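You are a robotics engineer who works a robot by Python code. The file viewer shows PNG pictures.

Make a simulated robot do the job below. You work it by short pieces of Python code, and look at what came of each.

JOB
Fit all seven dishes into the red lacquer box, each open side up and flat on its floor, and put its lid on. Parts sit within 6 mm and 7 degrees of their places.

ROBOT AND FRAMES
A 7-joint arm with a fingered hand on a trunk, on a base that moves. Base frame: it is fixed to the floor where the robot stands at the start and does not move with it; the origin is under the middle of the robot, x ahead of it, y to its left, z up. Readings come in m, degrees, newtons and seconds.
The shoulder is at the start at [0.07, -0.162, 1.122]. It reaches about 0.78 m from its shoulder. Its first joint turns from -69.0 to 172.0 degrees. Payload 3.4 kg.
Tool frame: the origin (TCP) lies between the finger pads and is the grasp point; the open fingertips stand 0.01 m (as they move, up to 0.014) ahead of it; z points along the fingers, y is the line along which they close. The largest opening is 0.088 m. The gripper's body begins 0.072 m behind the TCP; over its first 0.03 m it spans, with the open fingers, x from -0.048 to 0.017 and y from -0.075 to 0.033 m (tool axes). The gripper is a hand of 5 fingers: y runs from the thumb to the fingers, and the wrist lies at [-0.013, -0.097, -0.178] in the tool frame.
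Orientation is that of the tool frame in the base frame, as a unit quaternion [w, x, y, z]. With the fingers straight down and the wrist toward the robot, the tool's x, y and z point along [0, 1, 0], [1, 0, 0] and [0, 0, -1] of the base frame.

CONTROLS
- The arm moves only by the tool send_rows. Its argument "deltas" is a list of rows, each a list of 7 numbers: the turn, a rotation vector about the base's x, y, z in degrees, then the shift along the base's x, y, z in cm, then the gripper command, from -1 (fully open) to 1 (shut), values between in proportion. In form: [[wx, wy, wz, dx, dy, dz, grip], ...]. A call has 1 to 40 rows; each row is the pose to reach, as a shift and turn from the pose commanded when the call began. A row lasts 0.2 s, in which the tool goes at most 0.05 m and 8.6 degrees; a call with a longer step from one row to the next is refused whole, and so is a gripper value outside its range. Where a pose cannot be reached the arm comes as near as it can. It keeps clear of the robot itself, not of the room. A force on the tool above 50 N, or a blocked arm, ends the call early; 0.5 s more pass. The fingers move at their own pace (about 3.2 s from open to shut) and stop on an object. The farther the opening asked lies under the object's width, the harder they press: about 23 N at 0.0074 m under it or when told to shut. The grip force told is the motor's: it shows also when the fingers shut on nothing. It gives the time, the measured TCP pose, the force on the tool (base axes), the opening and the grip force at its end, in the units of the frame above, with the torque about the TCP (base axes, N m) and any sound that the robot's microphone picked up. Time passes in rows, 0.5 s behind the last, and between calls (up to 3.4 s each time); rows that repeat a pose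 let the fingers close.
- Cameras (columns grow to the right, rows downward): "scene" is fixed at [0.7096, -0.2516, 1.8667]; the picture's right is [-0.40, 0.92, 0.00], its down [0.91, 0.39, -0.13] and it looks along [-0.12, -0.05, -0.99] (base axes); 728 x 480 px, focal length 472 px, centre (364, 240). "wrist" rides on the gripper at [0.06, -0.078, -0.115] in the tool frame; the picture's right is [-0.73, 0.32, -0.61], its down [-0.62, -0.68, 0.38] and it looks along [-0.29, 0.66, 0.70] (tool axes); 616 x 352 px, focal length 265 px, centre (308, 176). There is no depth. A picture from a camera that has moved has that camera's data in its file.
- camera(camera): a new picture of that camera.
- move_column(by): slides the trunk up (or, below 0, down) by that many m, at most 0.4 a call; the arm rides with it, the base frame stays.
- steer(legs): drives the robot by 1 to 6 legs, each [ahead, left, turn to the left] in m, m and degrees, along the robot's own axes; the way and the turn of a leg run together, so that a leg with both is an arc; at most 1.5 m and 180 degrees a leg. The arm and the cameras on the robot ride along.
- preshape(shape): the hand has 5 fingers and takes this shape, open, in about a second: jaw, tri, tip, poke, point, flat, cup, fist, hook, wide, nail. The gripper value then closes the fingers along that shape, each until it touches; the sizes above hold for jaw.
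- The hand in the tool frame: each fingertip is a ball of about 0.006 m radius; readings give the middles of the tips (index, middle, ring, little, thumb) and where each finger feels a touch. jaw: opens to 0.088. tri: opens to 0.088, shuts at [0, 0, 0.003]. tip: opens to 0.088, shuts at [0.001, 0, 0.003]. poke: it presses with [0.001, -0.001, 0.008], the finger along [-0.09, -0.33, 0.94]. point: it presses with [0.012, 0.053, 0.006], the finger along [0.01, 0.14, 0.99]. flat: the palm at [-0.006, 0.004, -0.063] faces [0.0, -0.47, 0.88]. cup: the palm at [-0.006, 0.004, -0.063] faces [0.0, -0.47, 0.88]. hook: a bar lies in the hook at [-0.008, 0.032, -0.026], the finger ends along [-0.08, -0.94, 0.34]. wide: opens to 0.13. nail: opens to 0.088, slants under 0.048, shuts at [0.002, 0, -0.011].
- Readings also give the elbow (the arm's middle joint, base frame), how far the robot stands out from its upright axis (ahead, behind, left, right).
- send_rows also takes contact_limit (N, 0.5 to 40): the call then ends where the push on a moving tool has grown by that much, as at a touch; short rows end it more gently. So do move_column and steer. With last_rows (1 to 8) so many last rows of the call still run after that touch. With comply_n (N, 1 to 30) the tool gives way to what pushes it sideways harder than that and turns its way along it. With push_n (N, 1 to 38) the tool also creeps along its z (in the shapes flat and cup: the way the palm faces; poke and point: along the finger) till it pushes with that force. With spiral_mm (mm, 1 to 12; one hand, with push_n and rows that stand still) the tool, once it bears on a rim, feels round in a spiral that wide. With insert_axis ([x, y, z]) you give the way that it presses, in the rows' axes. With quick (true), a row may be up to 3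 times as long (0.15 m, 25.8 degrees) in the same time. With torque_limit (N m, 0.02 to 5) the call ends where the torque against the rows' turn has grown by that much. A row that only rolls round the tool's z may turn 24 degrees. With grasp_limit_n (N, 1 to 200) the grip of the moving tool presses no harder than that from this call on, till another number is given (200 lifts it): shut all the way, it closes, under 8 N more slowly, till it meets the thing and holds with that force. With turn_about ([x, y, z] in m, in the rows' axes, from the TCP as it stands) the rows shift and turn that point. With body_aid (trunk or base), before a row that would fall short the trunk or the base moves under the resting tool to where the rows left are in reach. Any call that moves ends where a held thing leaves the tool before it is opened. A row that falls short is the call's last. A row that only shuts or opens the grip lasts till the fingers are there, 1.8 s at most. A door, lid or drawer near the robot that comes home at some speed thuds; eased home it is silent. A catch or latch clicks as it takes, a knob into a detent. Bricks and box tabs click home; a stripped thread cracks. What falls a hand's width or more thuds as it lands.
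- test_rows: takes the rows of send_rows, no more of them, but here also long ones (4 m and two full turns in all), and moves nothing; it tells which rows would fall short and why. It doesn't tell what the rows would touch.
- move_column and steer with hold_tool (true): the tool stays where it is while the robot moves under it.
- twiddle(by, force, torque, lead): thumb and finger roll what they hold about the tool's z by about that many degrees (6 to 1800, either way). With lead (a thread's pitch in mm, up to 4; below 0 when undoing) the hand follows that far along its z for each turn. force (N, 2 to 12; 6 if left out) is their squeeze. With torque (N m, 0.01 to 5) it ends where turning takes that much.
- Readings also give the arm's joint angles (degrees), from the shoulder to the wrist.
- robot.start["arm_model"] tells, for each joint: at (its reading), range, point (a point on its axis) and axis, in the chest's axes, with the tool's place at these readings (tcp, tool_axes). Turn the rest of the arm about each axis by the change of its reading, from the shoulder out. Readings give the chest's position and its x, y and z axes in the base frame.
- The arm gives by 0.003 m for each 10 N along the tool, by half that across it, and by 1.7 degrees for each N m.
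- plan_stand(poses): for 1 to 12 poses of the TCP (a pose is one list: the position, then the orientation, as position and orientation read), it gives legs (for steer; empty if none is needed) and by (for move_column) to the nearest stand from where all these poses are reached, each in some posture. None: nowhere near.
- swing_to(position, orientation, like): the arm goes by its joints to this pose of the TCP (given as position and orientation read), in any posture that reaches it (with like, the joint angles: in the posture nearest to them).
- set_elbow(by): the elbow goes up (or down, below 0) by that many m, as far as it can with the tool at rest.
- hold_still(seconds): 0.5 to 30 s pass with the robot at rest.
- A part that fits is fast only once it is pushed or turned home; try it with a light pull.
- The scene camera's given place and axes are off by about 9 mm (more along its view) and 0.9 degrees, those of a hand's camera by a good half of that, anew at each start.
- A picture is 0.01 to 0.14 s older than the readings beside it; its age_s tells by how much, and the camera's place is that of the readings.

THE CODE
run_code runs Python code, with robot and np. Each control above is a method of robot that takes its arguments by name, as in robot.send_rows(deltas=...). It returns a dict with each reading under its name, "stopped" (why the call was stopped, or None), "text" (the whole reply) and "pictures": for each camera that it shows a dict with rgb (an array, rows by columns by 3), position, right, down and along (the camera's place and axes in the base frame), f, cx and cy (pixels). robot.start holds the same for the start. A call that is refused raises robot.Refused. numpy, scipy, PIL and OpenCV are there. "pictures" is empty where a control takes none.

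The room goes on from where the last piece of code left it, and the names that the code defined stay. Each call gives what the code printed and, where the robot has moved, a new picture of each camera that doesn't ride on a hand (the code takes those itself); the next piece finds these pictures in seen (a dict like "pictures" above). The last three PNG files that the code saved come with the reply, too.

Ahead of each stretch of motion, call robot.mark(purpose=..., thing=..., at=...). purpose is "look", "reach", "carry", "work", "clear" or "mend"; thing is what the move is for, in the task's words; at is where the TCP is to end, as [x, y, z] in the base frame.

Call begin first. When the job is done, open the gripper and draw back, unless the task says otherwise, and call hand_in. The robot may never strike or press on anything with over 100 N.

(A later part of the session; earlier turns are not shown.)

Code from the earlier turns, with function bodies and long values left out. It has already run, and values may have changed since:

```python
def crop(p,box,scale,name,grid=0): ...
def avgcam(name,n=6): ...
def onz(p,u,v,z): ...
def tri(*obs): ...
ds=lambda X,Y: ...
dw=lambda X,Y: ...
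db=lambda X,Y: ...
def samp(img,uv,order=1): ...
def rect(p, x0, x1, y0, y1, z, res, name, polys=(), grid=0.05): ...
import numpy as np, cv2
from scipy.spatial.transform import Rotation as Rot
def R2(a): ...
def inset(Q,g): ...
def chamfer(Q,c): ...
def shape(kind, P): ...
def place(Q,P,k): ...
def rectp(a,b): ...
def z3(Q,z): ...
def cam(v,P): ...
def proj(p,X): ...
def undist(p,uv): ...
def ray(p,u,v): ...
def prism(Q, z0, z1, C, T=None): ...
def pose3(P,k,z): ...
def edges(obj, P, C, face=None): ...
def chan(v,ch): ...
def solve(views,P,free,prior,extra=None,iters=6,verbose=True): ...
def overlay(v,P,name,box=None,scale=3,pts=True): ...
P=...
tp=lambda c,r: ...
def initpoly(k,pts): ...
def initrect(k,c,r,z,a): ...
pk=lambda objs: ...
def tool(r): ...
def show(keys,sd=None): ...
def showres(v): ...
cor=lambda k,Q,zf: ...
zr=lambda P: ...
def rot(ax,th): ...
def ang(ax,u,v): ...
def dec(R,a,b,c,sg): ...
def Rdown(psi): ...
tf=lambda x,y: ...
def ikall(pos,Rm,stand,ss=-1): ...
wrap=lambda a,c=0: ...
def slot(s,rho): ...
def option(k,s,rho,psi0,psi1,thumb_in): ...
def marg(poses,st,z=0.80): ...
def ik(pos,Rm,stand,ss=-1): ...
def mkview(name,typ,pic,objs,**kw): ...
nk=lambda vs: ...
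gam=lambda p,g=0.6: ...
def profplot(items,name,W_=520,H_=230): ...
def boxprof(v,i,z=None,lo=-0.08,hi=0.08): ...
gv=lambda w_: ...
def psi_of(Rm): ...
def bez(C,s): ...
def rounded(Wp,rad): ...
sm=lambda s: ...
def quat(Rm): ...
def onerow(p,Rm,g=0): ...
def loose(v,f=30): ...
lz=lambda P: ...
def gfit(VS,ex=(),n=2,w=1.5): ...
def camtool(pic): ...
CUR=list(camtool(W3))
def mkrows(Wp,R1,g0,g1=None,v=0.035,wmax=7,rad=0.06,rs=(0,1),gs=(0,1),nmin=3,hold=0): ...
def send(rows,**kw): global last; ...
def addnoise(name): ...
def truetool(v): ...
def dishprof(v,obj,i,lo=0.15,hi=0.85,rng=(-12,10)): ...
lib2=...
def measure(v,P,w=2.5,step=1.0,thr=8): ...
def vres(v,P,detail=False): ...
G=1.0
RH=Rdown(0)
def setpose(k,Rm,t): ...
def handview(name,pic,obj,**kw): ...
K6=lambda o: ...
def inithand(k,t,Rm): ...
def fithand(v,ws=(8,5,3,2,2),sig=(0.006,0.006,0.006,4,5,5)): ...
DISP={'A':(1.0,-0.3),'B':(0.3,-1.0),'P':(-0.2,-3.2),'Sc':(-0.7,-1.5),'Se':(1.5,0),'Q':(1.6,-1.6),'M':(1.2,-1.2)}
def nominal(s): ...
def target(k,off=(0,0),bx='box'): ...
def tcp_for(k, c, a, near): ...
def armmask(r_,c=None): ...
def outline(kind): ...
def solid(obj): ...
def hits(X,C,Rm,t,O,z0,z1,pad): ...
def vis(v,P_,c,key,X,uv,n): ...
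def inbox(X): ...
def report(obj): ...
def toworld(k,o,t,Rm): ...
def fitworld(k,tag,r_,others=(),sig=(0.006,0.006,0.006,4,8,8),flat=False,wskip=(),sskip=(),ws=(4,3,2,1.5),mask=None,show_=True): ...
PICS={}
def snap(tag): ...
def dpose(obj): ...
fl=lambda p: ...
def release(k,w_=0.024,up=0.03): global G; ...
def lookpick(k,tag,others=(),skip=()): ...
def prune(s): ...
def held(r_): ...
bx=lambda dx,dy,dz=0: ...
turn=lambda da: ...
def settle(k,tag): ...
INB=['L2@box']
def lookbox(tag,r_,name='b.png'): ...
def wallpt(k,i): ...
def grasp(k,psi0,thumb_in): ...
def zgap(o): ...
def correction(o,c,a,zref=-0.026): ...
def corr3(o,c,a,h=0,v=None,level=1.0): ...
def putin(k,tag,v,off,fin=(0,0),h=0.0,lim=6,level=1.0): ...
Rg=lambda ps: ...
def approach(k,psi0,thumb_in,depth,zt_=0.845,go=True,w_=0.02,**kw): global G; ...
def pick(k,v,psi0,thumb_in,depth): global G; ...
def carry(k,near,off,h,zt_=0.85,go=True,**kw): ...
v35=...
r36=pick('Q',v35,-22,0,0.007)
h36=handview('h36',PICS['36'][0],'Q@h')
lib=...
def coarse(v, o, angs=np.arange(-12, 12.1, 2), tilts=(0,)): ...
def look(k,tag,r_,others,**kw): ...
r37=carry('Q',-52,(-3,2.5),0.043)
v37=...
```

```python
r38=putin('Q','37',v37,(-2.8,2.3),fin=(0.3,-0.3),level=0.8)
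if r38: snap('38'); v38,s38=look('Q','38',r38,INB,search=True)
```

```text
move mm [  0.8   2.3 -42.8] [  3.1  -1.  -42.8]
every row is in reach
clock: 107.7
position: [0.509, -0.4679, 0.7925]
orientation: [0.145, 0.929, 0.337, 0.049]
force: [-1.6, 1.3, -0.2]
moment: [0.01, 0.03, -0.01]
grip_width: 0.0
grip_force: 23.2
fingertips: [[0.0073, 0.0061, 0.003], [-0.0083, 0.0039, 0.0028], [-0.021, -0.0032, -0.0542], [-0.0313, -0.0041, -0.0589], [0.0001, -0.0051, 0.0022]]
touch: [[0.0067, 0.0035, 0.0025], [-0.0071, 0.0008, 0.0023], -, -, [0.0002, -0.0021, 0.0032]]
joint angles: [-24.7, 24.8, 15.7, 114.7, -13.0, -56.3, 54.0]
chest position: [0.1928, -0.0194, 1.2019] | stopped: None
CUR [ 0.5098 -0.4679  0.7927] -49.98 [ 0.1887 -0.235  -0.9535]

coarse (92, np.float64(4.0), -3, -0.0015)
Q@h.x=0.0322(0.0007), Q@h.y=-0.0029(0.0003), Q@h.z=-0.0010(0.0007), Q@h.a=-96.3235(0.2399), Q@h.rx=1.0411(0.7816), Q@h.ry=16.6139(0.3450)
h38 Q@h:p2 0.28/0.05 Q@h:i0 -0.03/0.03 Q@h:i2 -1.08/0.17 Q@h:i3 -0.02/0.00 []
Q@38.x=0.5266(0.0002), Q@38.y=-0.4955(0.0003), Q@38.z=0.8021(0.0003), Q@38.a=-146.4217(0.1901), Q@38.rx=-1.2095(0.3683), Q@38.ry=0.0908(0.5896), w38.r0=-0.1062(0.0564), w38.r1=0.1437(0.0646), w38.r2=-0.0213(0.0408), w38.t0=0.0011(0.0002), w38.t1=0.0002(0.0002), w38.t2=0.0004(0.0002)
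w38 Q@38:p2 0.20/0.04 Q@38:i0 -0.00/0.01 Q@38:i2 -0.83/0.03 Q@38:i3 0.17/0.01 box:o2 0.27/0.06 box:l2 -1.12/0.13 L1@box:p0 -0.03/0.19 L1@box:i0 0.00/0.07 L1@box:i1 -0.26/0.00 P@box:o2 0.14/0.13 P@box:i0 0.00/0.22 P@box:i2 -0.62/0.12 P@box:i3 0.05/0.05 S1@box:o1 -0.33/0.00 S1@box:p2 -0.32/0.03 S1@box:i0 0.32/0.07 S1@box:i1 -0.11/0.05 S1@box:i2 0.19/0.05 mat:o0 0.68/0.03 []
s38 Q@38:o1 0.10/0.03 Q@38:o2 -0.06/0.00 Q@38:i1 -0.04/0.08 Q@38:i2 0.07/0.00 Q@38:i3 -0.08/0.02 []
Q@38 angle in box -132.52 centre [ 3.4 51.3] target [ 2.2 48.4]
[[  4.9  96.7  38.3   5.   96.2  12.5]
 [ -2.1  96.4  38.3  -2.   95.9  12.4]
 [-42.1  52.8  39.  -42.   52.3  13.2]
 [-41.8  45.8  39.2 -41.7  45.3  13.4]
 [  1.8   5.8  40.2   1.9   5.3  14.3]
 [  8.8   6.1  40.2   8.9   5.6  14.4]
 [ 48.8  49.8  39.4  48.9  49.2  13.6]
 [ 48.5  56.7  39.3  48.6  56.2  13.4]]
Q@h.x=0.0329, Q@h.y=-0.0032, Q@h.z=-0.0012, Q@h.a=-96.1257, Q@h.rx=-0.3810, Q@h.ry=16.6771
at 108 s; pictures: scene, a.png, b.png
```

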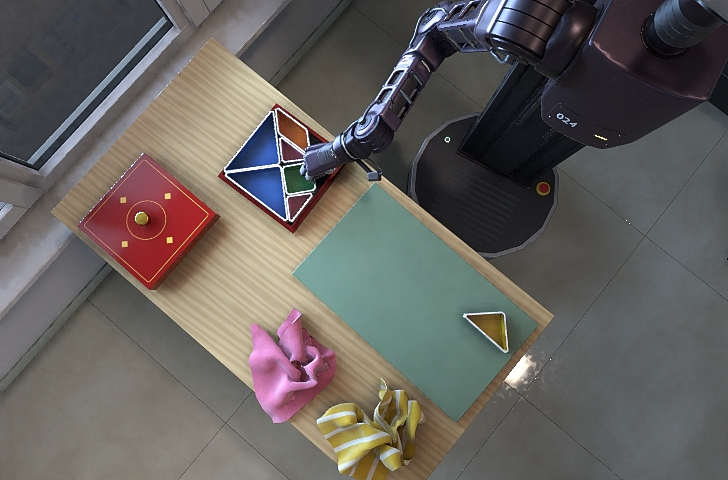

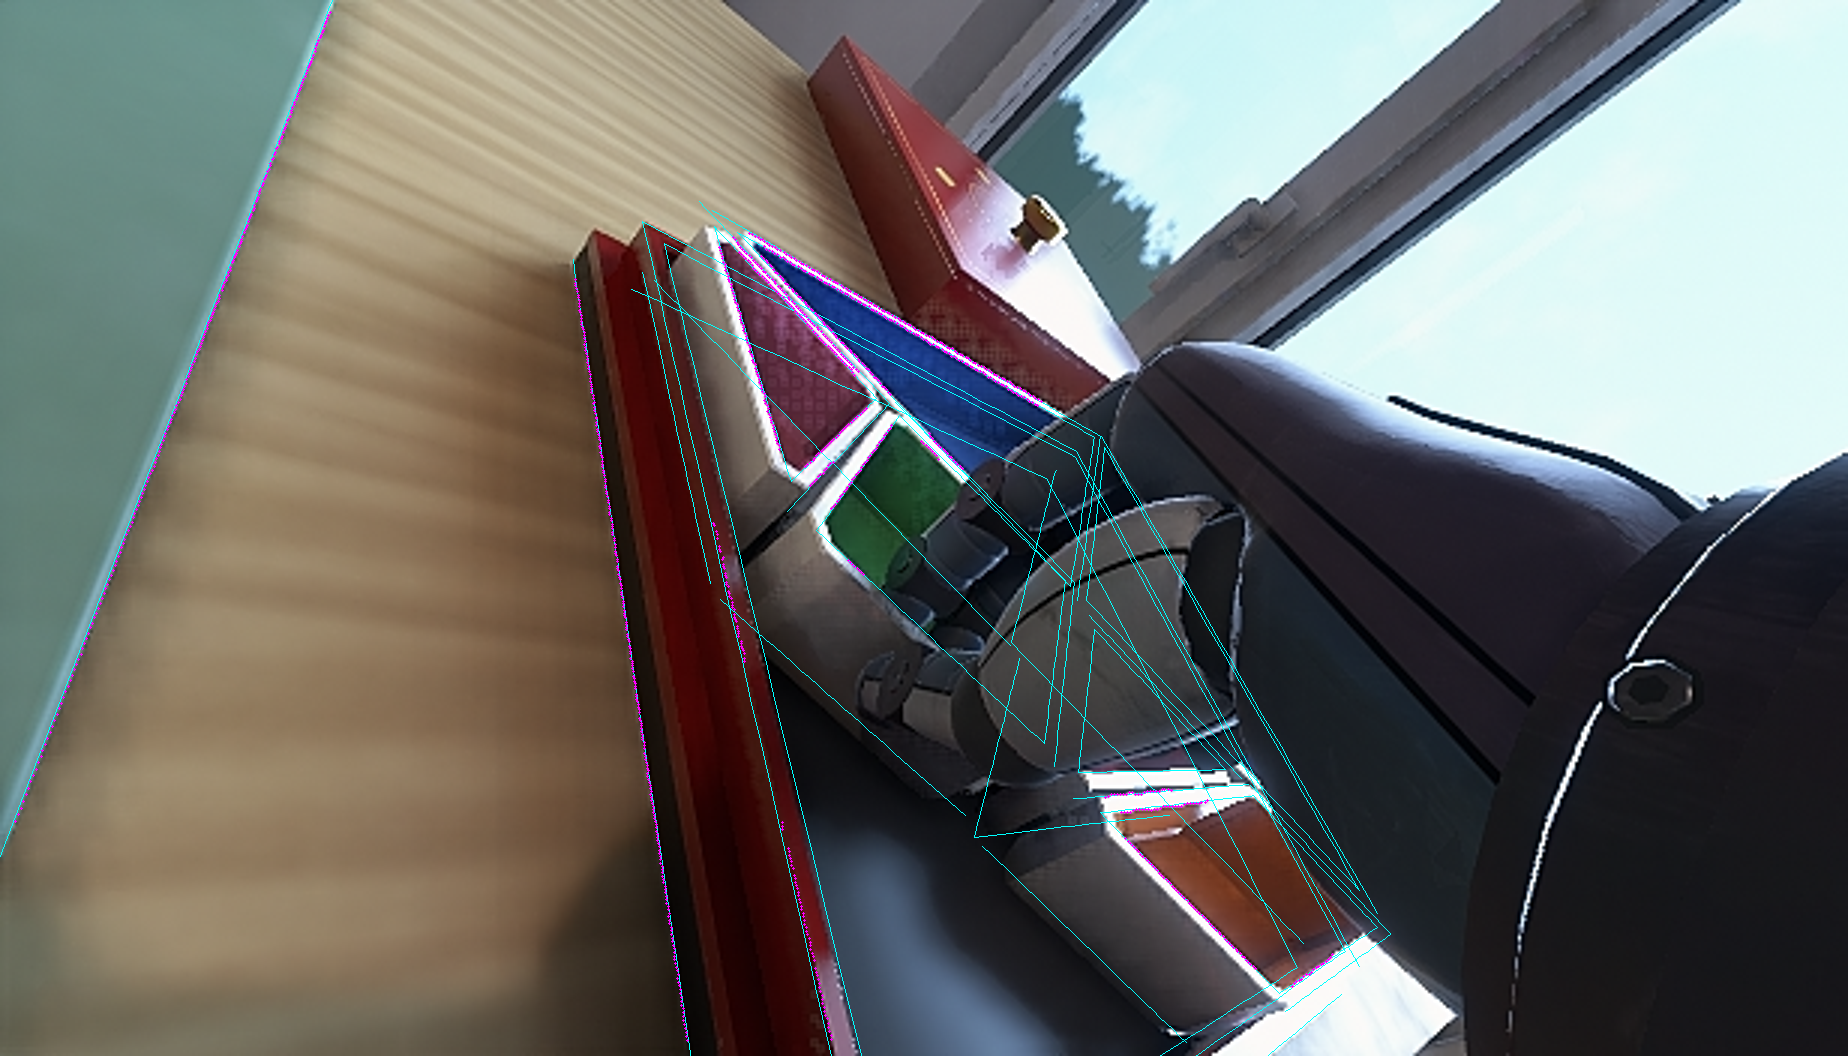

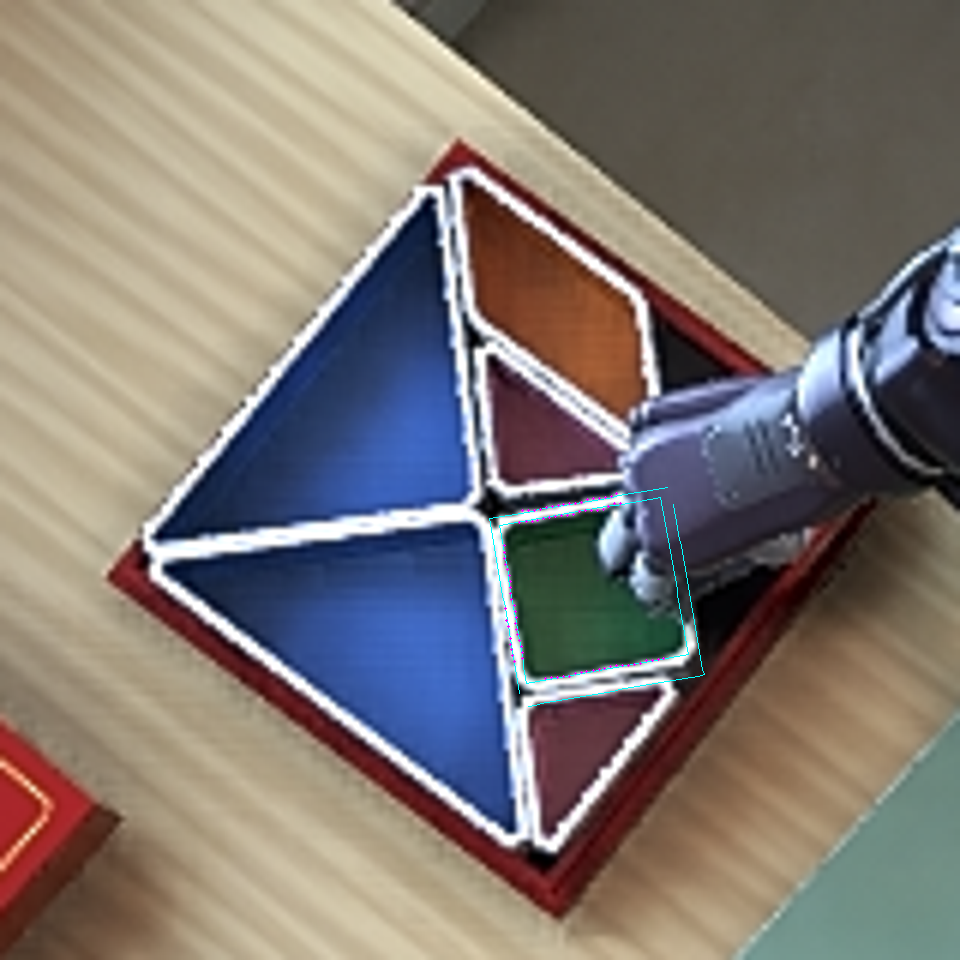

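```python
p,R_=corr3('Q@38',*target('Q',(0.4,0.2)),0.0,v38,0.5); print(((p-CUR[0])*1000).round(1))
r39=send(mkrows([p],R_,G,v=0.003,nmin=4),contact_limit=6)
snap('39'); v39,s39=look('Q','39',r39,INB)
```

```text
[-0.2 -1.6 -1.8]
clock: 109.0
position: [0.5093, -0.4677, 0.7922]
orientation: [0.144, 0.937, 0.315, 0.048]
force: [0.2, 3.2, 0.7]
moment: [0.04, 0.02, -0.02]
grip_width: 0.0
grip_force: 22.9
fingertips: [[0.0054, 0.0052, 0.0022], [-0.0083, 0.0039, 0.0028], [-0.021, -0.0032, -0.0542], [-0.0313, -0.0041, -0.0589], [0.0001, -0.0051, 0.0022]]
touch: [[0.0066, 0.0021, 0.002], [-0.0064, 0.0009, 0.002], -, -, [0.0, -0.0024, 0.0029]]
joint angles: [-23.3, 23.4, 16.0, 114.3, -14.4, -58.1, 54.7]
chest position: [0.194, -0.0184, 1.2023] | stopped: None
CUR [ 0.5099 -0.4692  0.7921] -52.86 [ 0.1776 -0.24   -0.9544]

Q@h.x=0.0330(0.0007), Q@h.y=-0.0025(0.0003), Q@h.z=-0.0011(0.0007), Q@h.a=-95.4037(0.2204), Q@h.rx=-0.0355(0.5715), Q@h.ry=15.6626(0.3291)
h39 Q@h:p2 0.01/0.01 Q@h:i0 0.00/0.04 Q@h:i3 0.02/0.00 []
Q@39.x=0.5257(0.0002), Q@39.y=-0.4975(0.0004), Q@39.z=0.8011(0.0003), Q@39.a=-148.3508(0.1917), Q@39.rx=-1.6541(0.2833), Q@39.ry=-0.4957(0.4343), w39.r0=-0.0013(0.0574), w39.r1=0.0278(0.0646), w39.r2=0.0159(0.0402), w39.t0=0.0012(0.0002), w39.t1=0.0010(0.0002), w39.t2=0.0009(0.0002)
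w39 Q@39:p2 -0.00/0.01 Q@39:i0 0.02/0.03 Q@39:i3 0.21/0.02 box:o2 0.36/0.06 box:l2 -1.05/0.10 L1@box:p0 -0.00/0.22 L1@box:i0 -0.02/0.09 L1@box:i1 -0.20/0.02 P@box:o2 0.16/0.02 P@box:i0 0.05/0.45 P@box:i2 -0.73/0.01 P@box:i3 -0.10/0.03 S1@box:o1 -0.13/0.07 S1@box:p2 -0.31/0.04 S1@box:i0 0.38/0.12 S1@box:i1 -0.07/0.03 S1@box:i2 0.14/0.09 mat:o0 0.51/0.02 []
s39 Q@39:o1 0.13/0.00 Q@39:i1 0.04/0.11 Q@39:i2 0.01/0.01 Q@39:i3 -0.01/0.02 []
Q@39 angle in box -134.45 centre [ 2.9 49.2] target [ 2.2 48.4]
[[  6.   94.5  37.1   6.4  93.9  11.3]
 [ -1.   94.5  37.   -0.6  93.8  11.2]
 [-42.5  52.2  37.5 -42.1  51.6  11.6]
 [-42.4  45.2  37.6 -42.   44.6  11.8]
 [ -0.2   3.8  39.4   0.2   3.1  13.6]
 [  6.8   3.9  39.5   7.2   3.2  13.7]
 [ 48.3  46.1  39.   48.7  45.4  13.2]
 [ 48.2  53.1  38.8  48.6  52.4  13. ]]
Q@h.x=0.0330, Q@h.y=-0.0026, Q@h.z=-0.0009, Q@h.a=-95.3478, Q@h.rx=-0.4239, Q@h.ry=15.7718
at 109 s; pictures: scene, a.png, b.png
```

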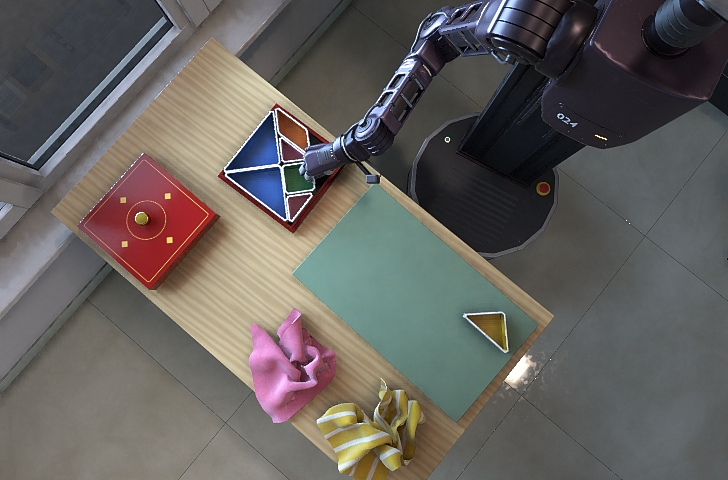

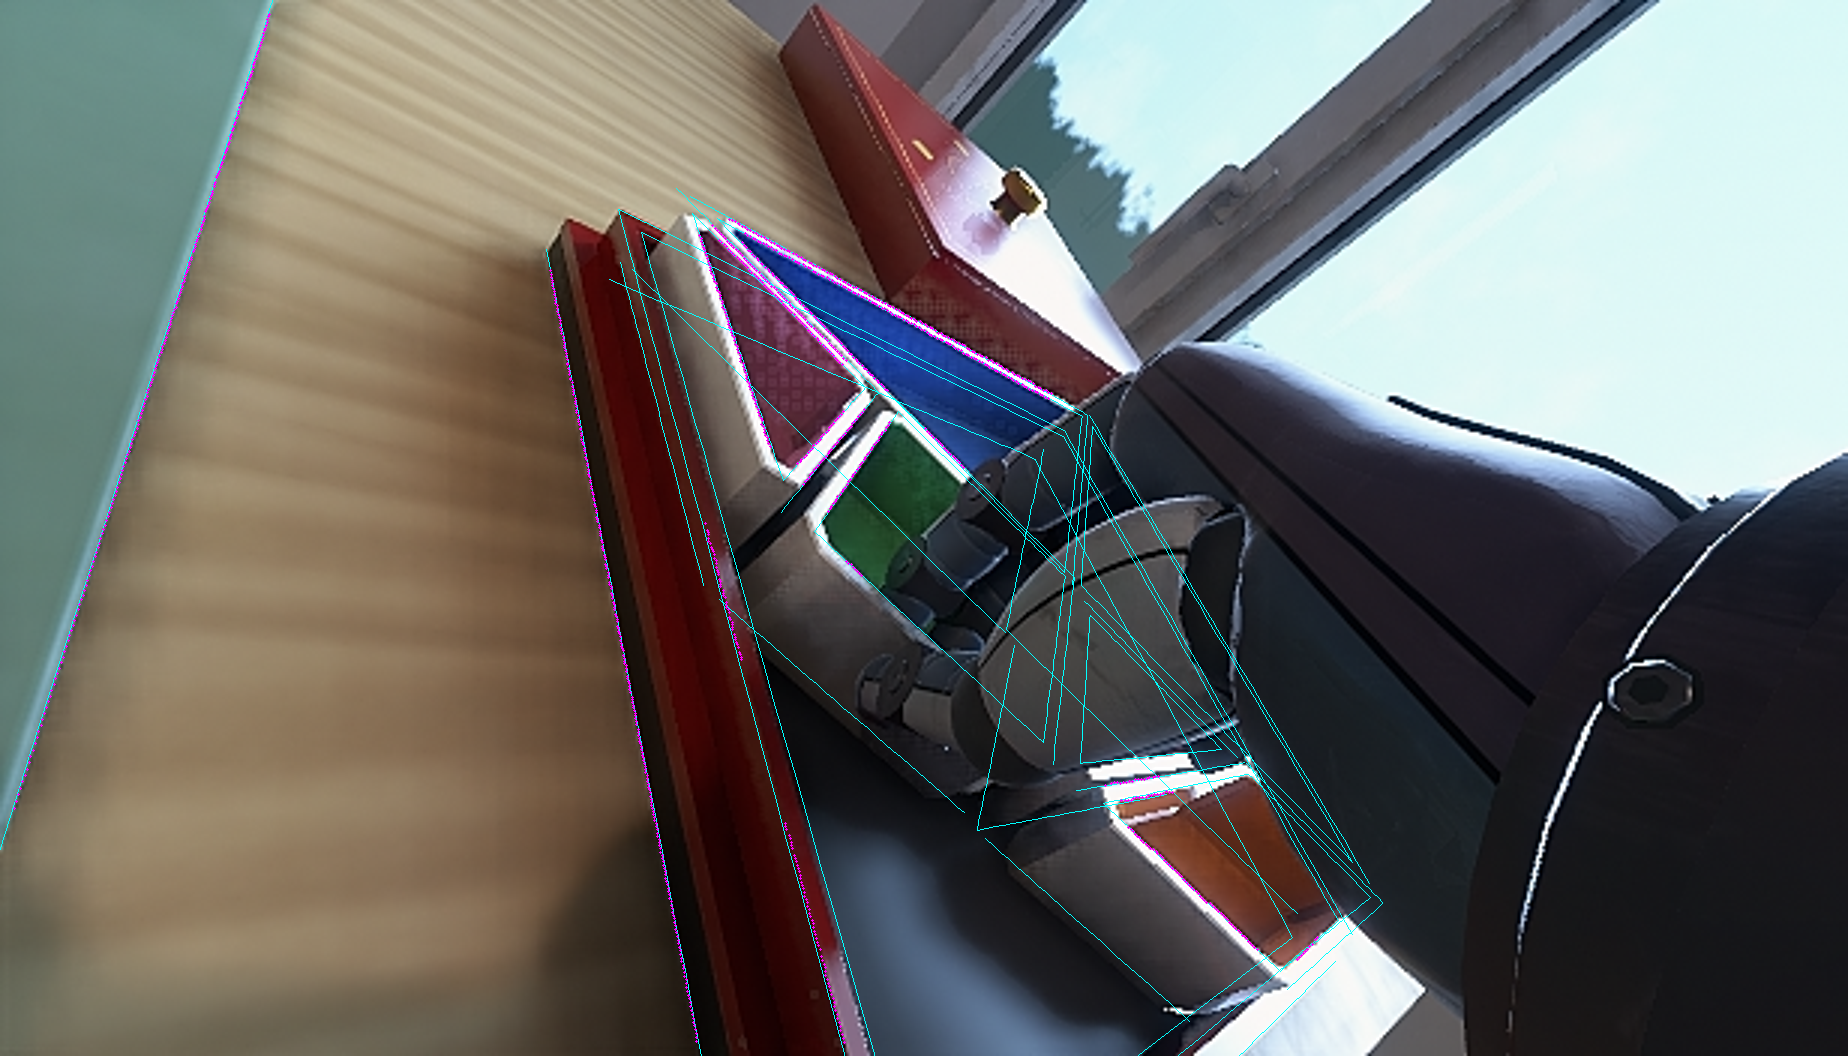

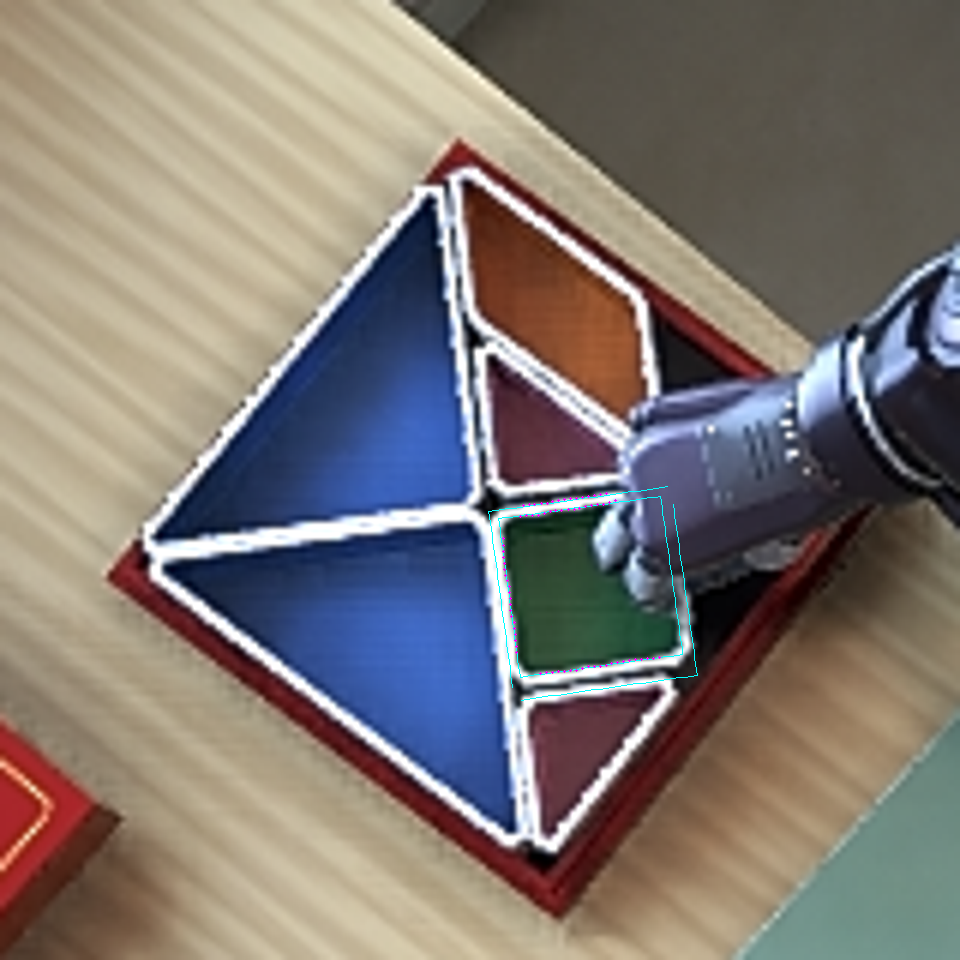

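```python
settle('Q','39')
r40=release('Q',0.02); snap('40')
TILT=-15
r41=approach('M',26,0,0.0045,w_=0.02)
if r41:
    snap('41'); v41=lookpick('M','41',skip=['M:o2']); s41=lookbox('41',r41)
```

```text
clock: 111.2
position: [0.5089, -0.47, 0.8194]
orientation: [0.144, 0.937, 0.315, 0.048]
force: [0.6, 0.0, 0.1]
moment: [0.02, 0.0, 0.02]
grip_width: 0.02
grip_force: 0.0
fingertips: [[0.0068, 0.0158, 0.0028], [-0.0078, 0.0164, 0.0042], [-0.0214, -0.0061, -0.046], [-0.0296, -0.0075, -0.0521], [-0.0001, -0.0166, 0.0013]]
joint angles: [-23.8, 25.9, 17.0, 119.5, -11.4, -63.6, 53.7]
chest position: [0.1935, -0.0186, 1.2035] | stopped: None
CUR [ 0.5089 -0.47    0.8196] -52.94 [ 0.177  -0.2388 -0.9548]

[0.6399 0.0208] 26.29709683166459 18 every row is in reach
clock: 115.2
position: [0.6407, 0.0232, 0.8255]
orientation: [0.069, 0.521, 0.844, 0.111]
force: [0.1, 0.5, -0.4]
moment: [0.01, 0.0, 0.02]
grip_width: 0.02
grip_force: 0.0
fingertips: [[0.0068, 0.0158, 0.0028], [-0.0078, 0.0164, 0.0042], [-0.0214, -0.0061, -0.046], [-0.0306, -0.0072, -0.0521], [-0.0001, -0.0166, 0.0013]]
joint angles: [13.7, 10.5, -46.4, 109.0, 0.4, -61.2, 21.3]
chest position: [0.1952, -0.0189, 1.2013] | stopped: None
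CUR [0.6417 0.0226 0.8265] 26.39 [ 0.2291  0.1137 -0.9667]

w41.r0=-0.0232, w41.r1=-0.0060, w41.r2=0.0593, w41.t0=-0.0005, w41.t1=-0.0010, w41.t2=0.0002
w41 M:p0 -0.38/0.03 M:i0 0.09/0.01 M:i1 -0.19/0.03 M:i2 0.05/0.01 mat:o1 0.06/0.03 mat:o2 0.06/0.02 mat:o3 -0.00/0.03 []
true tool [0.6418 0.0237 0.8265] 26.339209862953446
box moved [np.float64(0.0001), np.float64(0.0001), np.float64(-0.0022)]
s41 L2@box:i0 -0.14/0.01 L2@box:i1 -0.09/0.02 L2@box:i2 -0.09/0.07 L1@box:i0 -0.10/0.02 L1@box:i1 -0.07/0.02 L1@box:i2 -0.07/0.02 P@box:i0 -0.08/0.03 P@box:i1 -0.05/0.03 P@box:i2 -0.08/0.02 P@box:i3 -0.05/0.08 S2@box:i0 0.00/0.00 S2@box:i1 0.00/0.00 S2@box:i2 0.00/0.01 S1@box:i0 -0.11/0.01 S1@box:i1 -0.07/0.03 S1@box:i2 -0.07/0.03 Q@box:i0 -0.01/0.00 Q@box:i1 0.07/0.03 Q@box:i2 -0.00/0.01 Q@box:i3 0.03/0.00 box:o1 -0.14/0.01 box:o2 -0.01/0.02 box:s3 0.01/0.04 box:l1 0.83/0.34 box:l2 -0.18/0.00 box:i2 0.19/0.20 box:i3 0.02/0.03 []
L2@box angle 0.01 centre [  3.3 -68.5] off nominal [ 3.3 -1.3]
L1@box angle 89.95 centre [68.1 -1.5] off nominal [ 0.8 -1.5]
P@box angle -90.19 centre [-76.2 -29.7] off nominal [-0.3 -4.4]
S2@box angle -90.78 centre [-34.  -3.] off nominal [-0.5 -3. ]
S1@box angle 180.16 centre [53.9 84.2] off nominal [3.3 0.1]
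Q@box angle -134.92 centre [ 2.2 47.8] off nominal [ 2.2 -2.8]
at 115 s; pictures: scene, a.png, b.png
```

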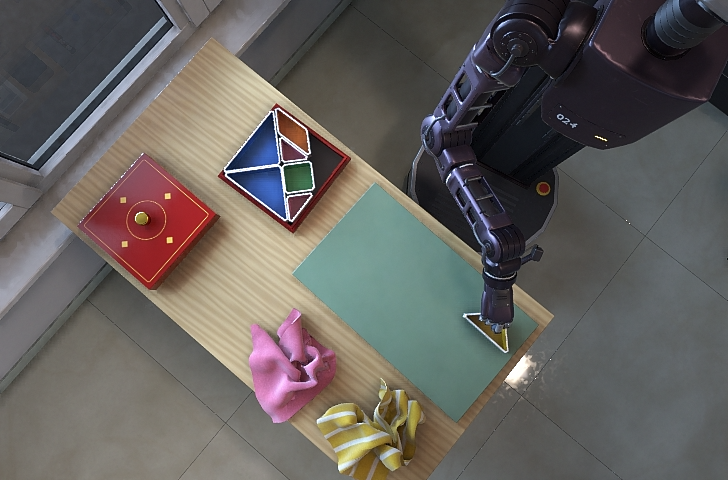

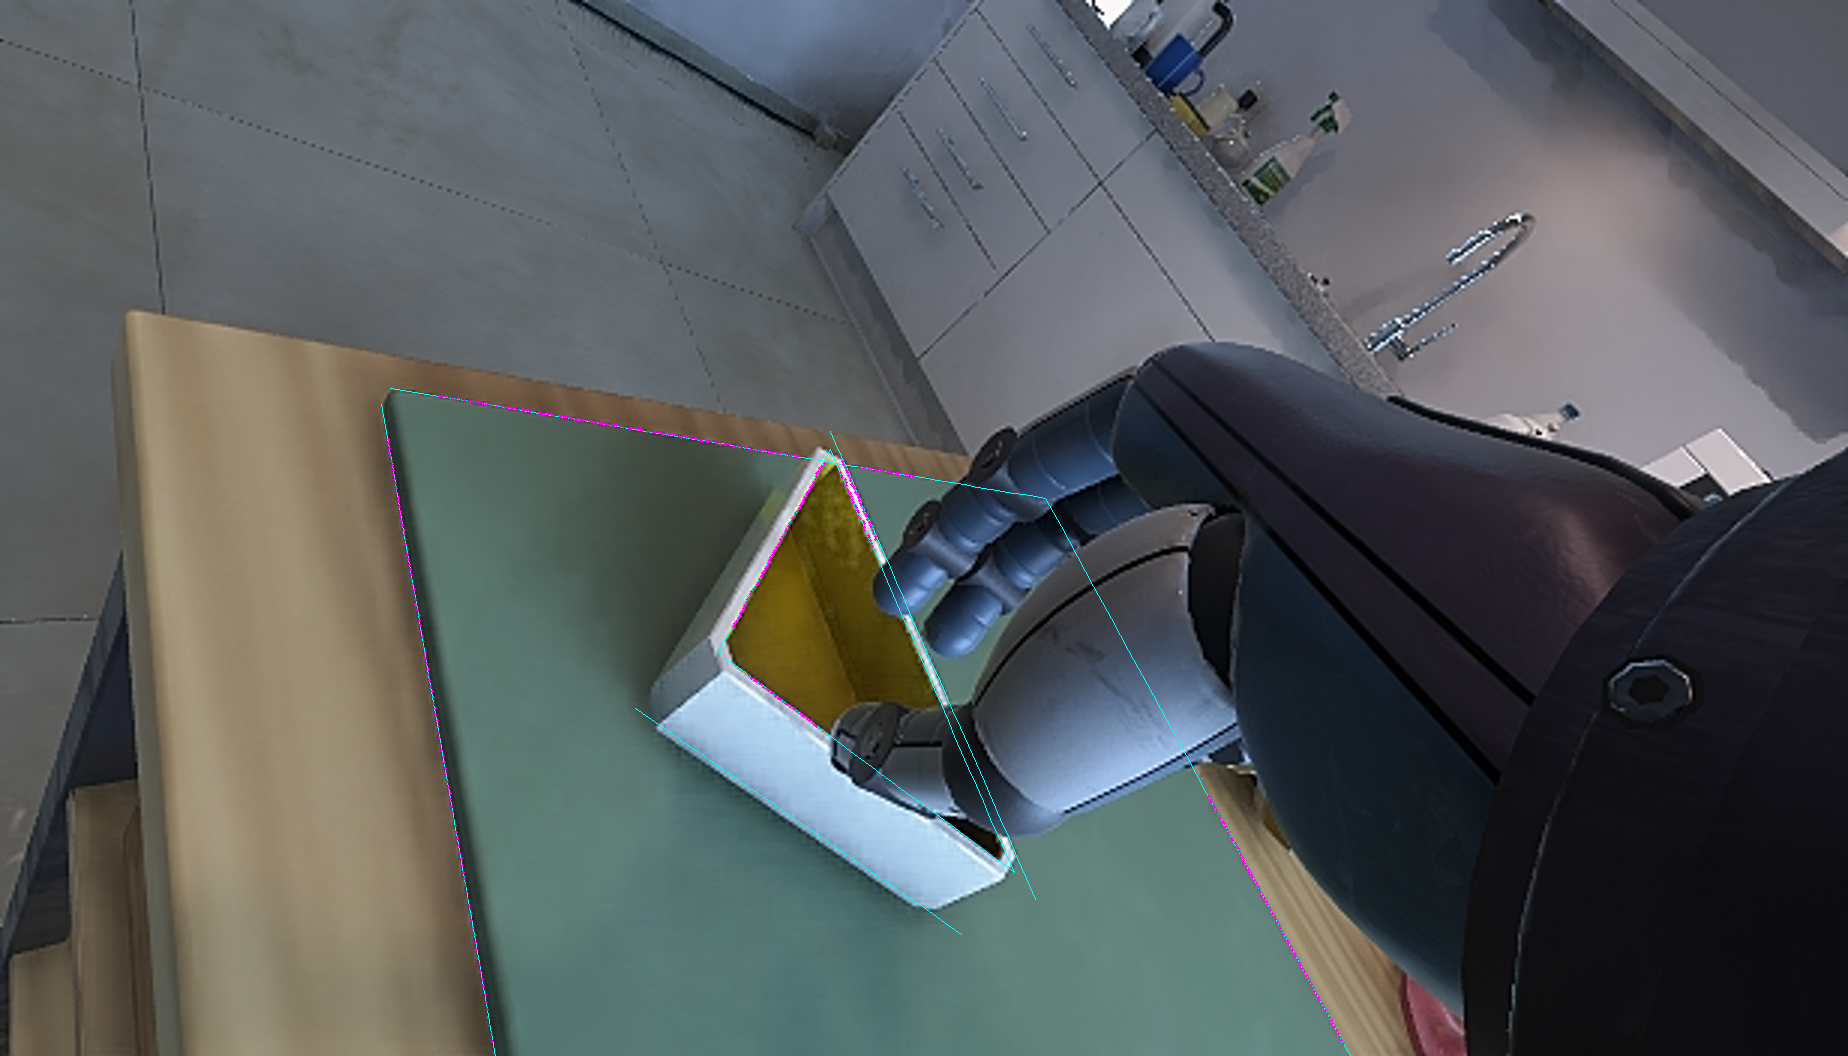

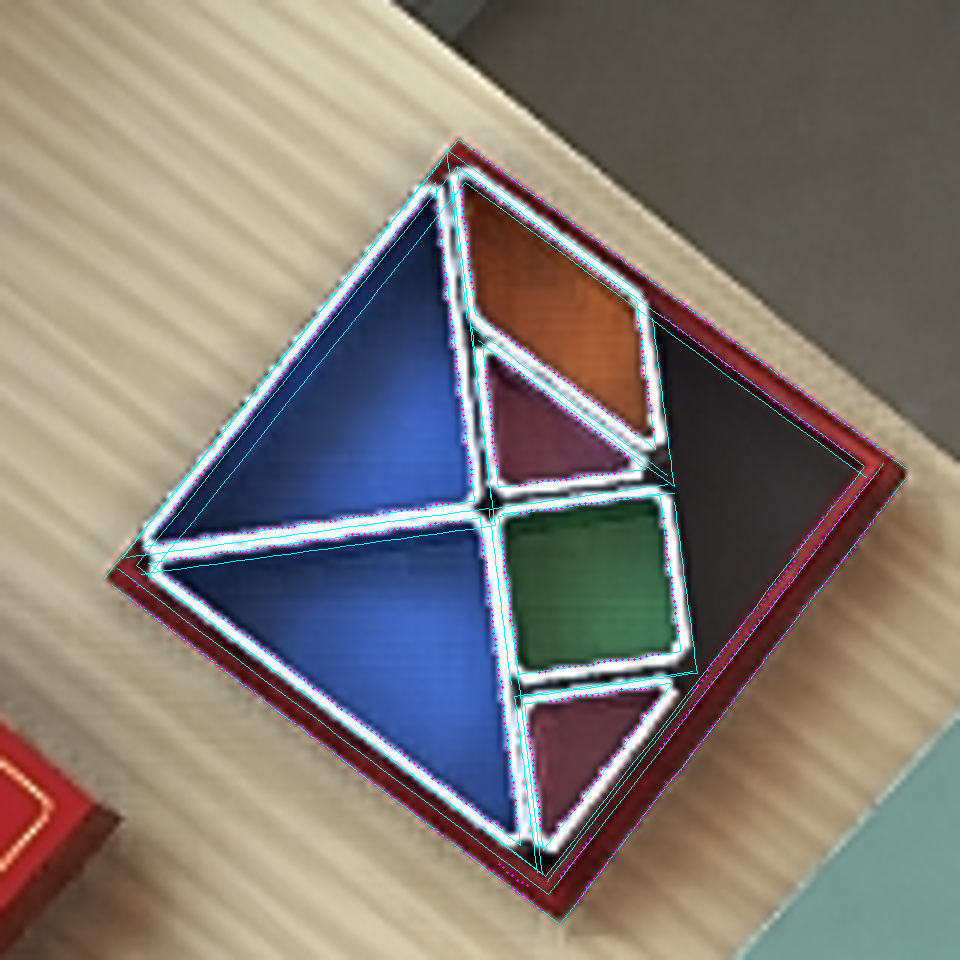

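```python
lib=lib.replace("elif tn<0.25 and Cl[2]<0.3:","elif (tn<0.25 or tn>0.8) and Cl[2]<0.3:"); exec(lib); exec(lib2); open('lib.py','w').write(lib+lib2)
DISP['M']=(1.3,-1.3); print(inbox(target('M')[0]))
r42=pick('M',v41,26,0,0.0045); snap('42'); show(K6('M@h'))
h42=handview('h42',PICS['42'][0],'M@h'); coarse(h42,'M@h'); fithand(h42,ws=(4,3,2,2),sig=(0.001,0.002,0.001,3,1,1)); overlay(h42,P,'c.png',None,2)
if held(r42):
    r43=carry('M',-14,(-1,1),0.047,zt_=0.858)
    if r43: snap('43'); v43,s43=look('M','43',r43,INB,search=True)
```

```text
[-66.3185  66.3185]
clock: 118.2
position: [0.6377, 0.0177, 0.7935]
orientation: [0.069, 0.522, 0.843, 0.112]
force: [0.5, 0.0, 0.1]
moment: [-0.03, -0.01, -0.02]
grip_width: 0.0
grip_force: 23.4
fingertips: [[0.007, 0.0045, 0.0041], [-0.0079, 0.0041, 0.0029], [-0.0212, -0.0057, -0.0506], [-0.0301, -0.0058, -0.0558], [0.0004, -0.006, 0.0018]]
touch: [[0.0074, 0.0013, 0.0028], [-0.0076, 0.0012, 0.0016], -, -, [-0.0006, -0.0033, 0.0027]]
joint angles: [11.6, 11.4, -46.4, 104.5, -0.7, -54.5, 21.6]
chest position: [0.1952, -0.0188, 1.2013] | stopped: None
CUR [0.6388 0.0156 0.7952] 26.37 [ 0.2284  0.1138 -0.9669]

M@h.x=0.0302, M@h.y=-0.0000, M@h.z=-0.0034, M@h.a=45.0000, M@h.rx=0.0000, M@h.ry=15.0000
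coarse (179, np.float64(0.0), 0, 0)
M@h.x=0.0307(0.0007), M@h.y=0.0006(0.0003), M@h.z=-0.0027(0.0007), M@h.a=42.7335(0.1936), M@h.rx=-0.6774(0.2790), M@h.ry=14.8026(0.2853)
h42 M@h:p0 -0.22/0.01 M@h:i0 0.31/0.03 M@h:i1 0.04/0.01 M@h:i2 0.01/0.04 []
[ 0.4321 -0.4573  0.7948] -11.727111773161374 22 every row is in reach
clock: 123.0
position: [0.4293, -0.4552, 0.839]
orientation: [0.101, 0.767, 0.628, 0.088]
force: [0.7, -0.1, -1.2]
moment: [0.02, 0.01, -0.03]
grip_width: 0.0
grip_force: 22.9
fingertips: [[0.0075, 0.0034, 0.0033], [-0.0076, 0.004, 0.0029], [-0.0208, -0.0041, -0.0541], [-0.0303, -0.0041, -0.0591], [0.0004, -0.006, 0.0018]]
touch: [[0.0086, -0.0003, 0.002], [-0.0071, 0.0006, 0.0027], -, -, [-0.0007, -0.0032, 0.0032]]
joint angles: [-65.3, 45.3, 34.4, 120.4, 34.8, -18.1, 23.4]
chest position: [0.1943, -0.02, 1.2027] | stopped: None
CUR [ 0.4305 -0.4563  0.8409] -11.77 [ 0.2594 -0.0438 -0.9648]

coarse (202, np.float64(6.0), 3, -0.0015)
M@h.x=0.0300(0.0006), M@h.y=0.0036(0.0002), M@h.z=-0.0037(0.0007), M@h.a=48.5019(0.1765), M@h.rx=-0.3026(0.3292), M@h.ry=17.3035(0.2907)
h43 M@h:o1 -0.15/0.02 M@h:p0 -0.12/0.03 M@h:i0 0.15/0.02 M@h:i1 0.17/0.01 M@h:i2 -0.07/0.02 []
M@43.x=0.4596(0.0002), M@43.y=-0.4582(0.0002), M@43.z=0.8457(0.0002), M@43.a=36.6157(0.1160), M@43.rx=0.7848(0.3127), M@43.ry=2.2879(0.1724), w43.r0=-0.0960(0.0371), w43.r1=0.1314(0.0568), w43.r2=-0.0749(0.0272), w43.t0=-0.0008(0.0003), w43.t1=-0.0004(0.0002), w43.t2=0.0001(0.0002)
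w43 M@43:o1 -0.12/0.03 M@43:p0 -0.15/0.03 M@43:i0 0.13/0.01 M@43:i1 0.44/0.04 M@43:i2 -0.06/0.01 box:o2 -0.67/0.08 box:o3 0.61/0.03 box:l2 -0.35/0.02 box:l3 -0.42/0.11 L2@box:p0 -0.18/0.03 L2@box:i0 0.01/0.02 L2@box:i2 -0.20/0.08 L1@box:p0 0.07/0.04 L1@box:i0 -0.17/0.06 L1@box:i1 -0.14/0.02 P@box:p1 -0.17/0.02 P@box:p2 -0.15/0.05 P@box:i0 -0.10/0.07 P@box:i1 0.13/0.03 P@box:i2 0.02/0.15 P@box:i3 0.14/0.02 S1@box:p2 -0.09/0.15 mat:o0 -0.09/0.10 mat:o1 0.13/0.01 mat:o3 -0.01/0.06 []
s43 M@43:o0 0.25/0.07 M@43:o2 0.21/0.68 M@43:i0 0.13/0.05 M@43:i1 0.02/0.08 M@43:i2 0.09/0.65 []
M@43 angle in box 50.52 centre [-70.8  71.3] target [-66.3  66.3]
[[ -97.9   12.2   83.8  -99.    12.3   58. ]
 [ -91.2   10.1   83.5  -92.3   10.2   57.7]
 [ -14.7  103.1   80.6  -15.8  103.2   54.8]
 [ -18.   109.2   80.8  -19.1  109.3   55. ]
 [-101.5  101.2   84.2 -102.6  101.3   58.4]
 [-105.9   95.8   84.4 -107.    95.9   58.6]]
M@h.x=0.0290, M@h.y=0.0037, M@h.z=-0.0028, M@h.a=48.3394, M@h.rx=-0.1056, M@h.ry=17.6358
at 123 s; pictures: scene, c.png, a.png, b.png
```

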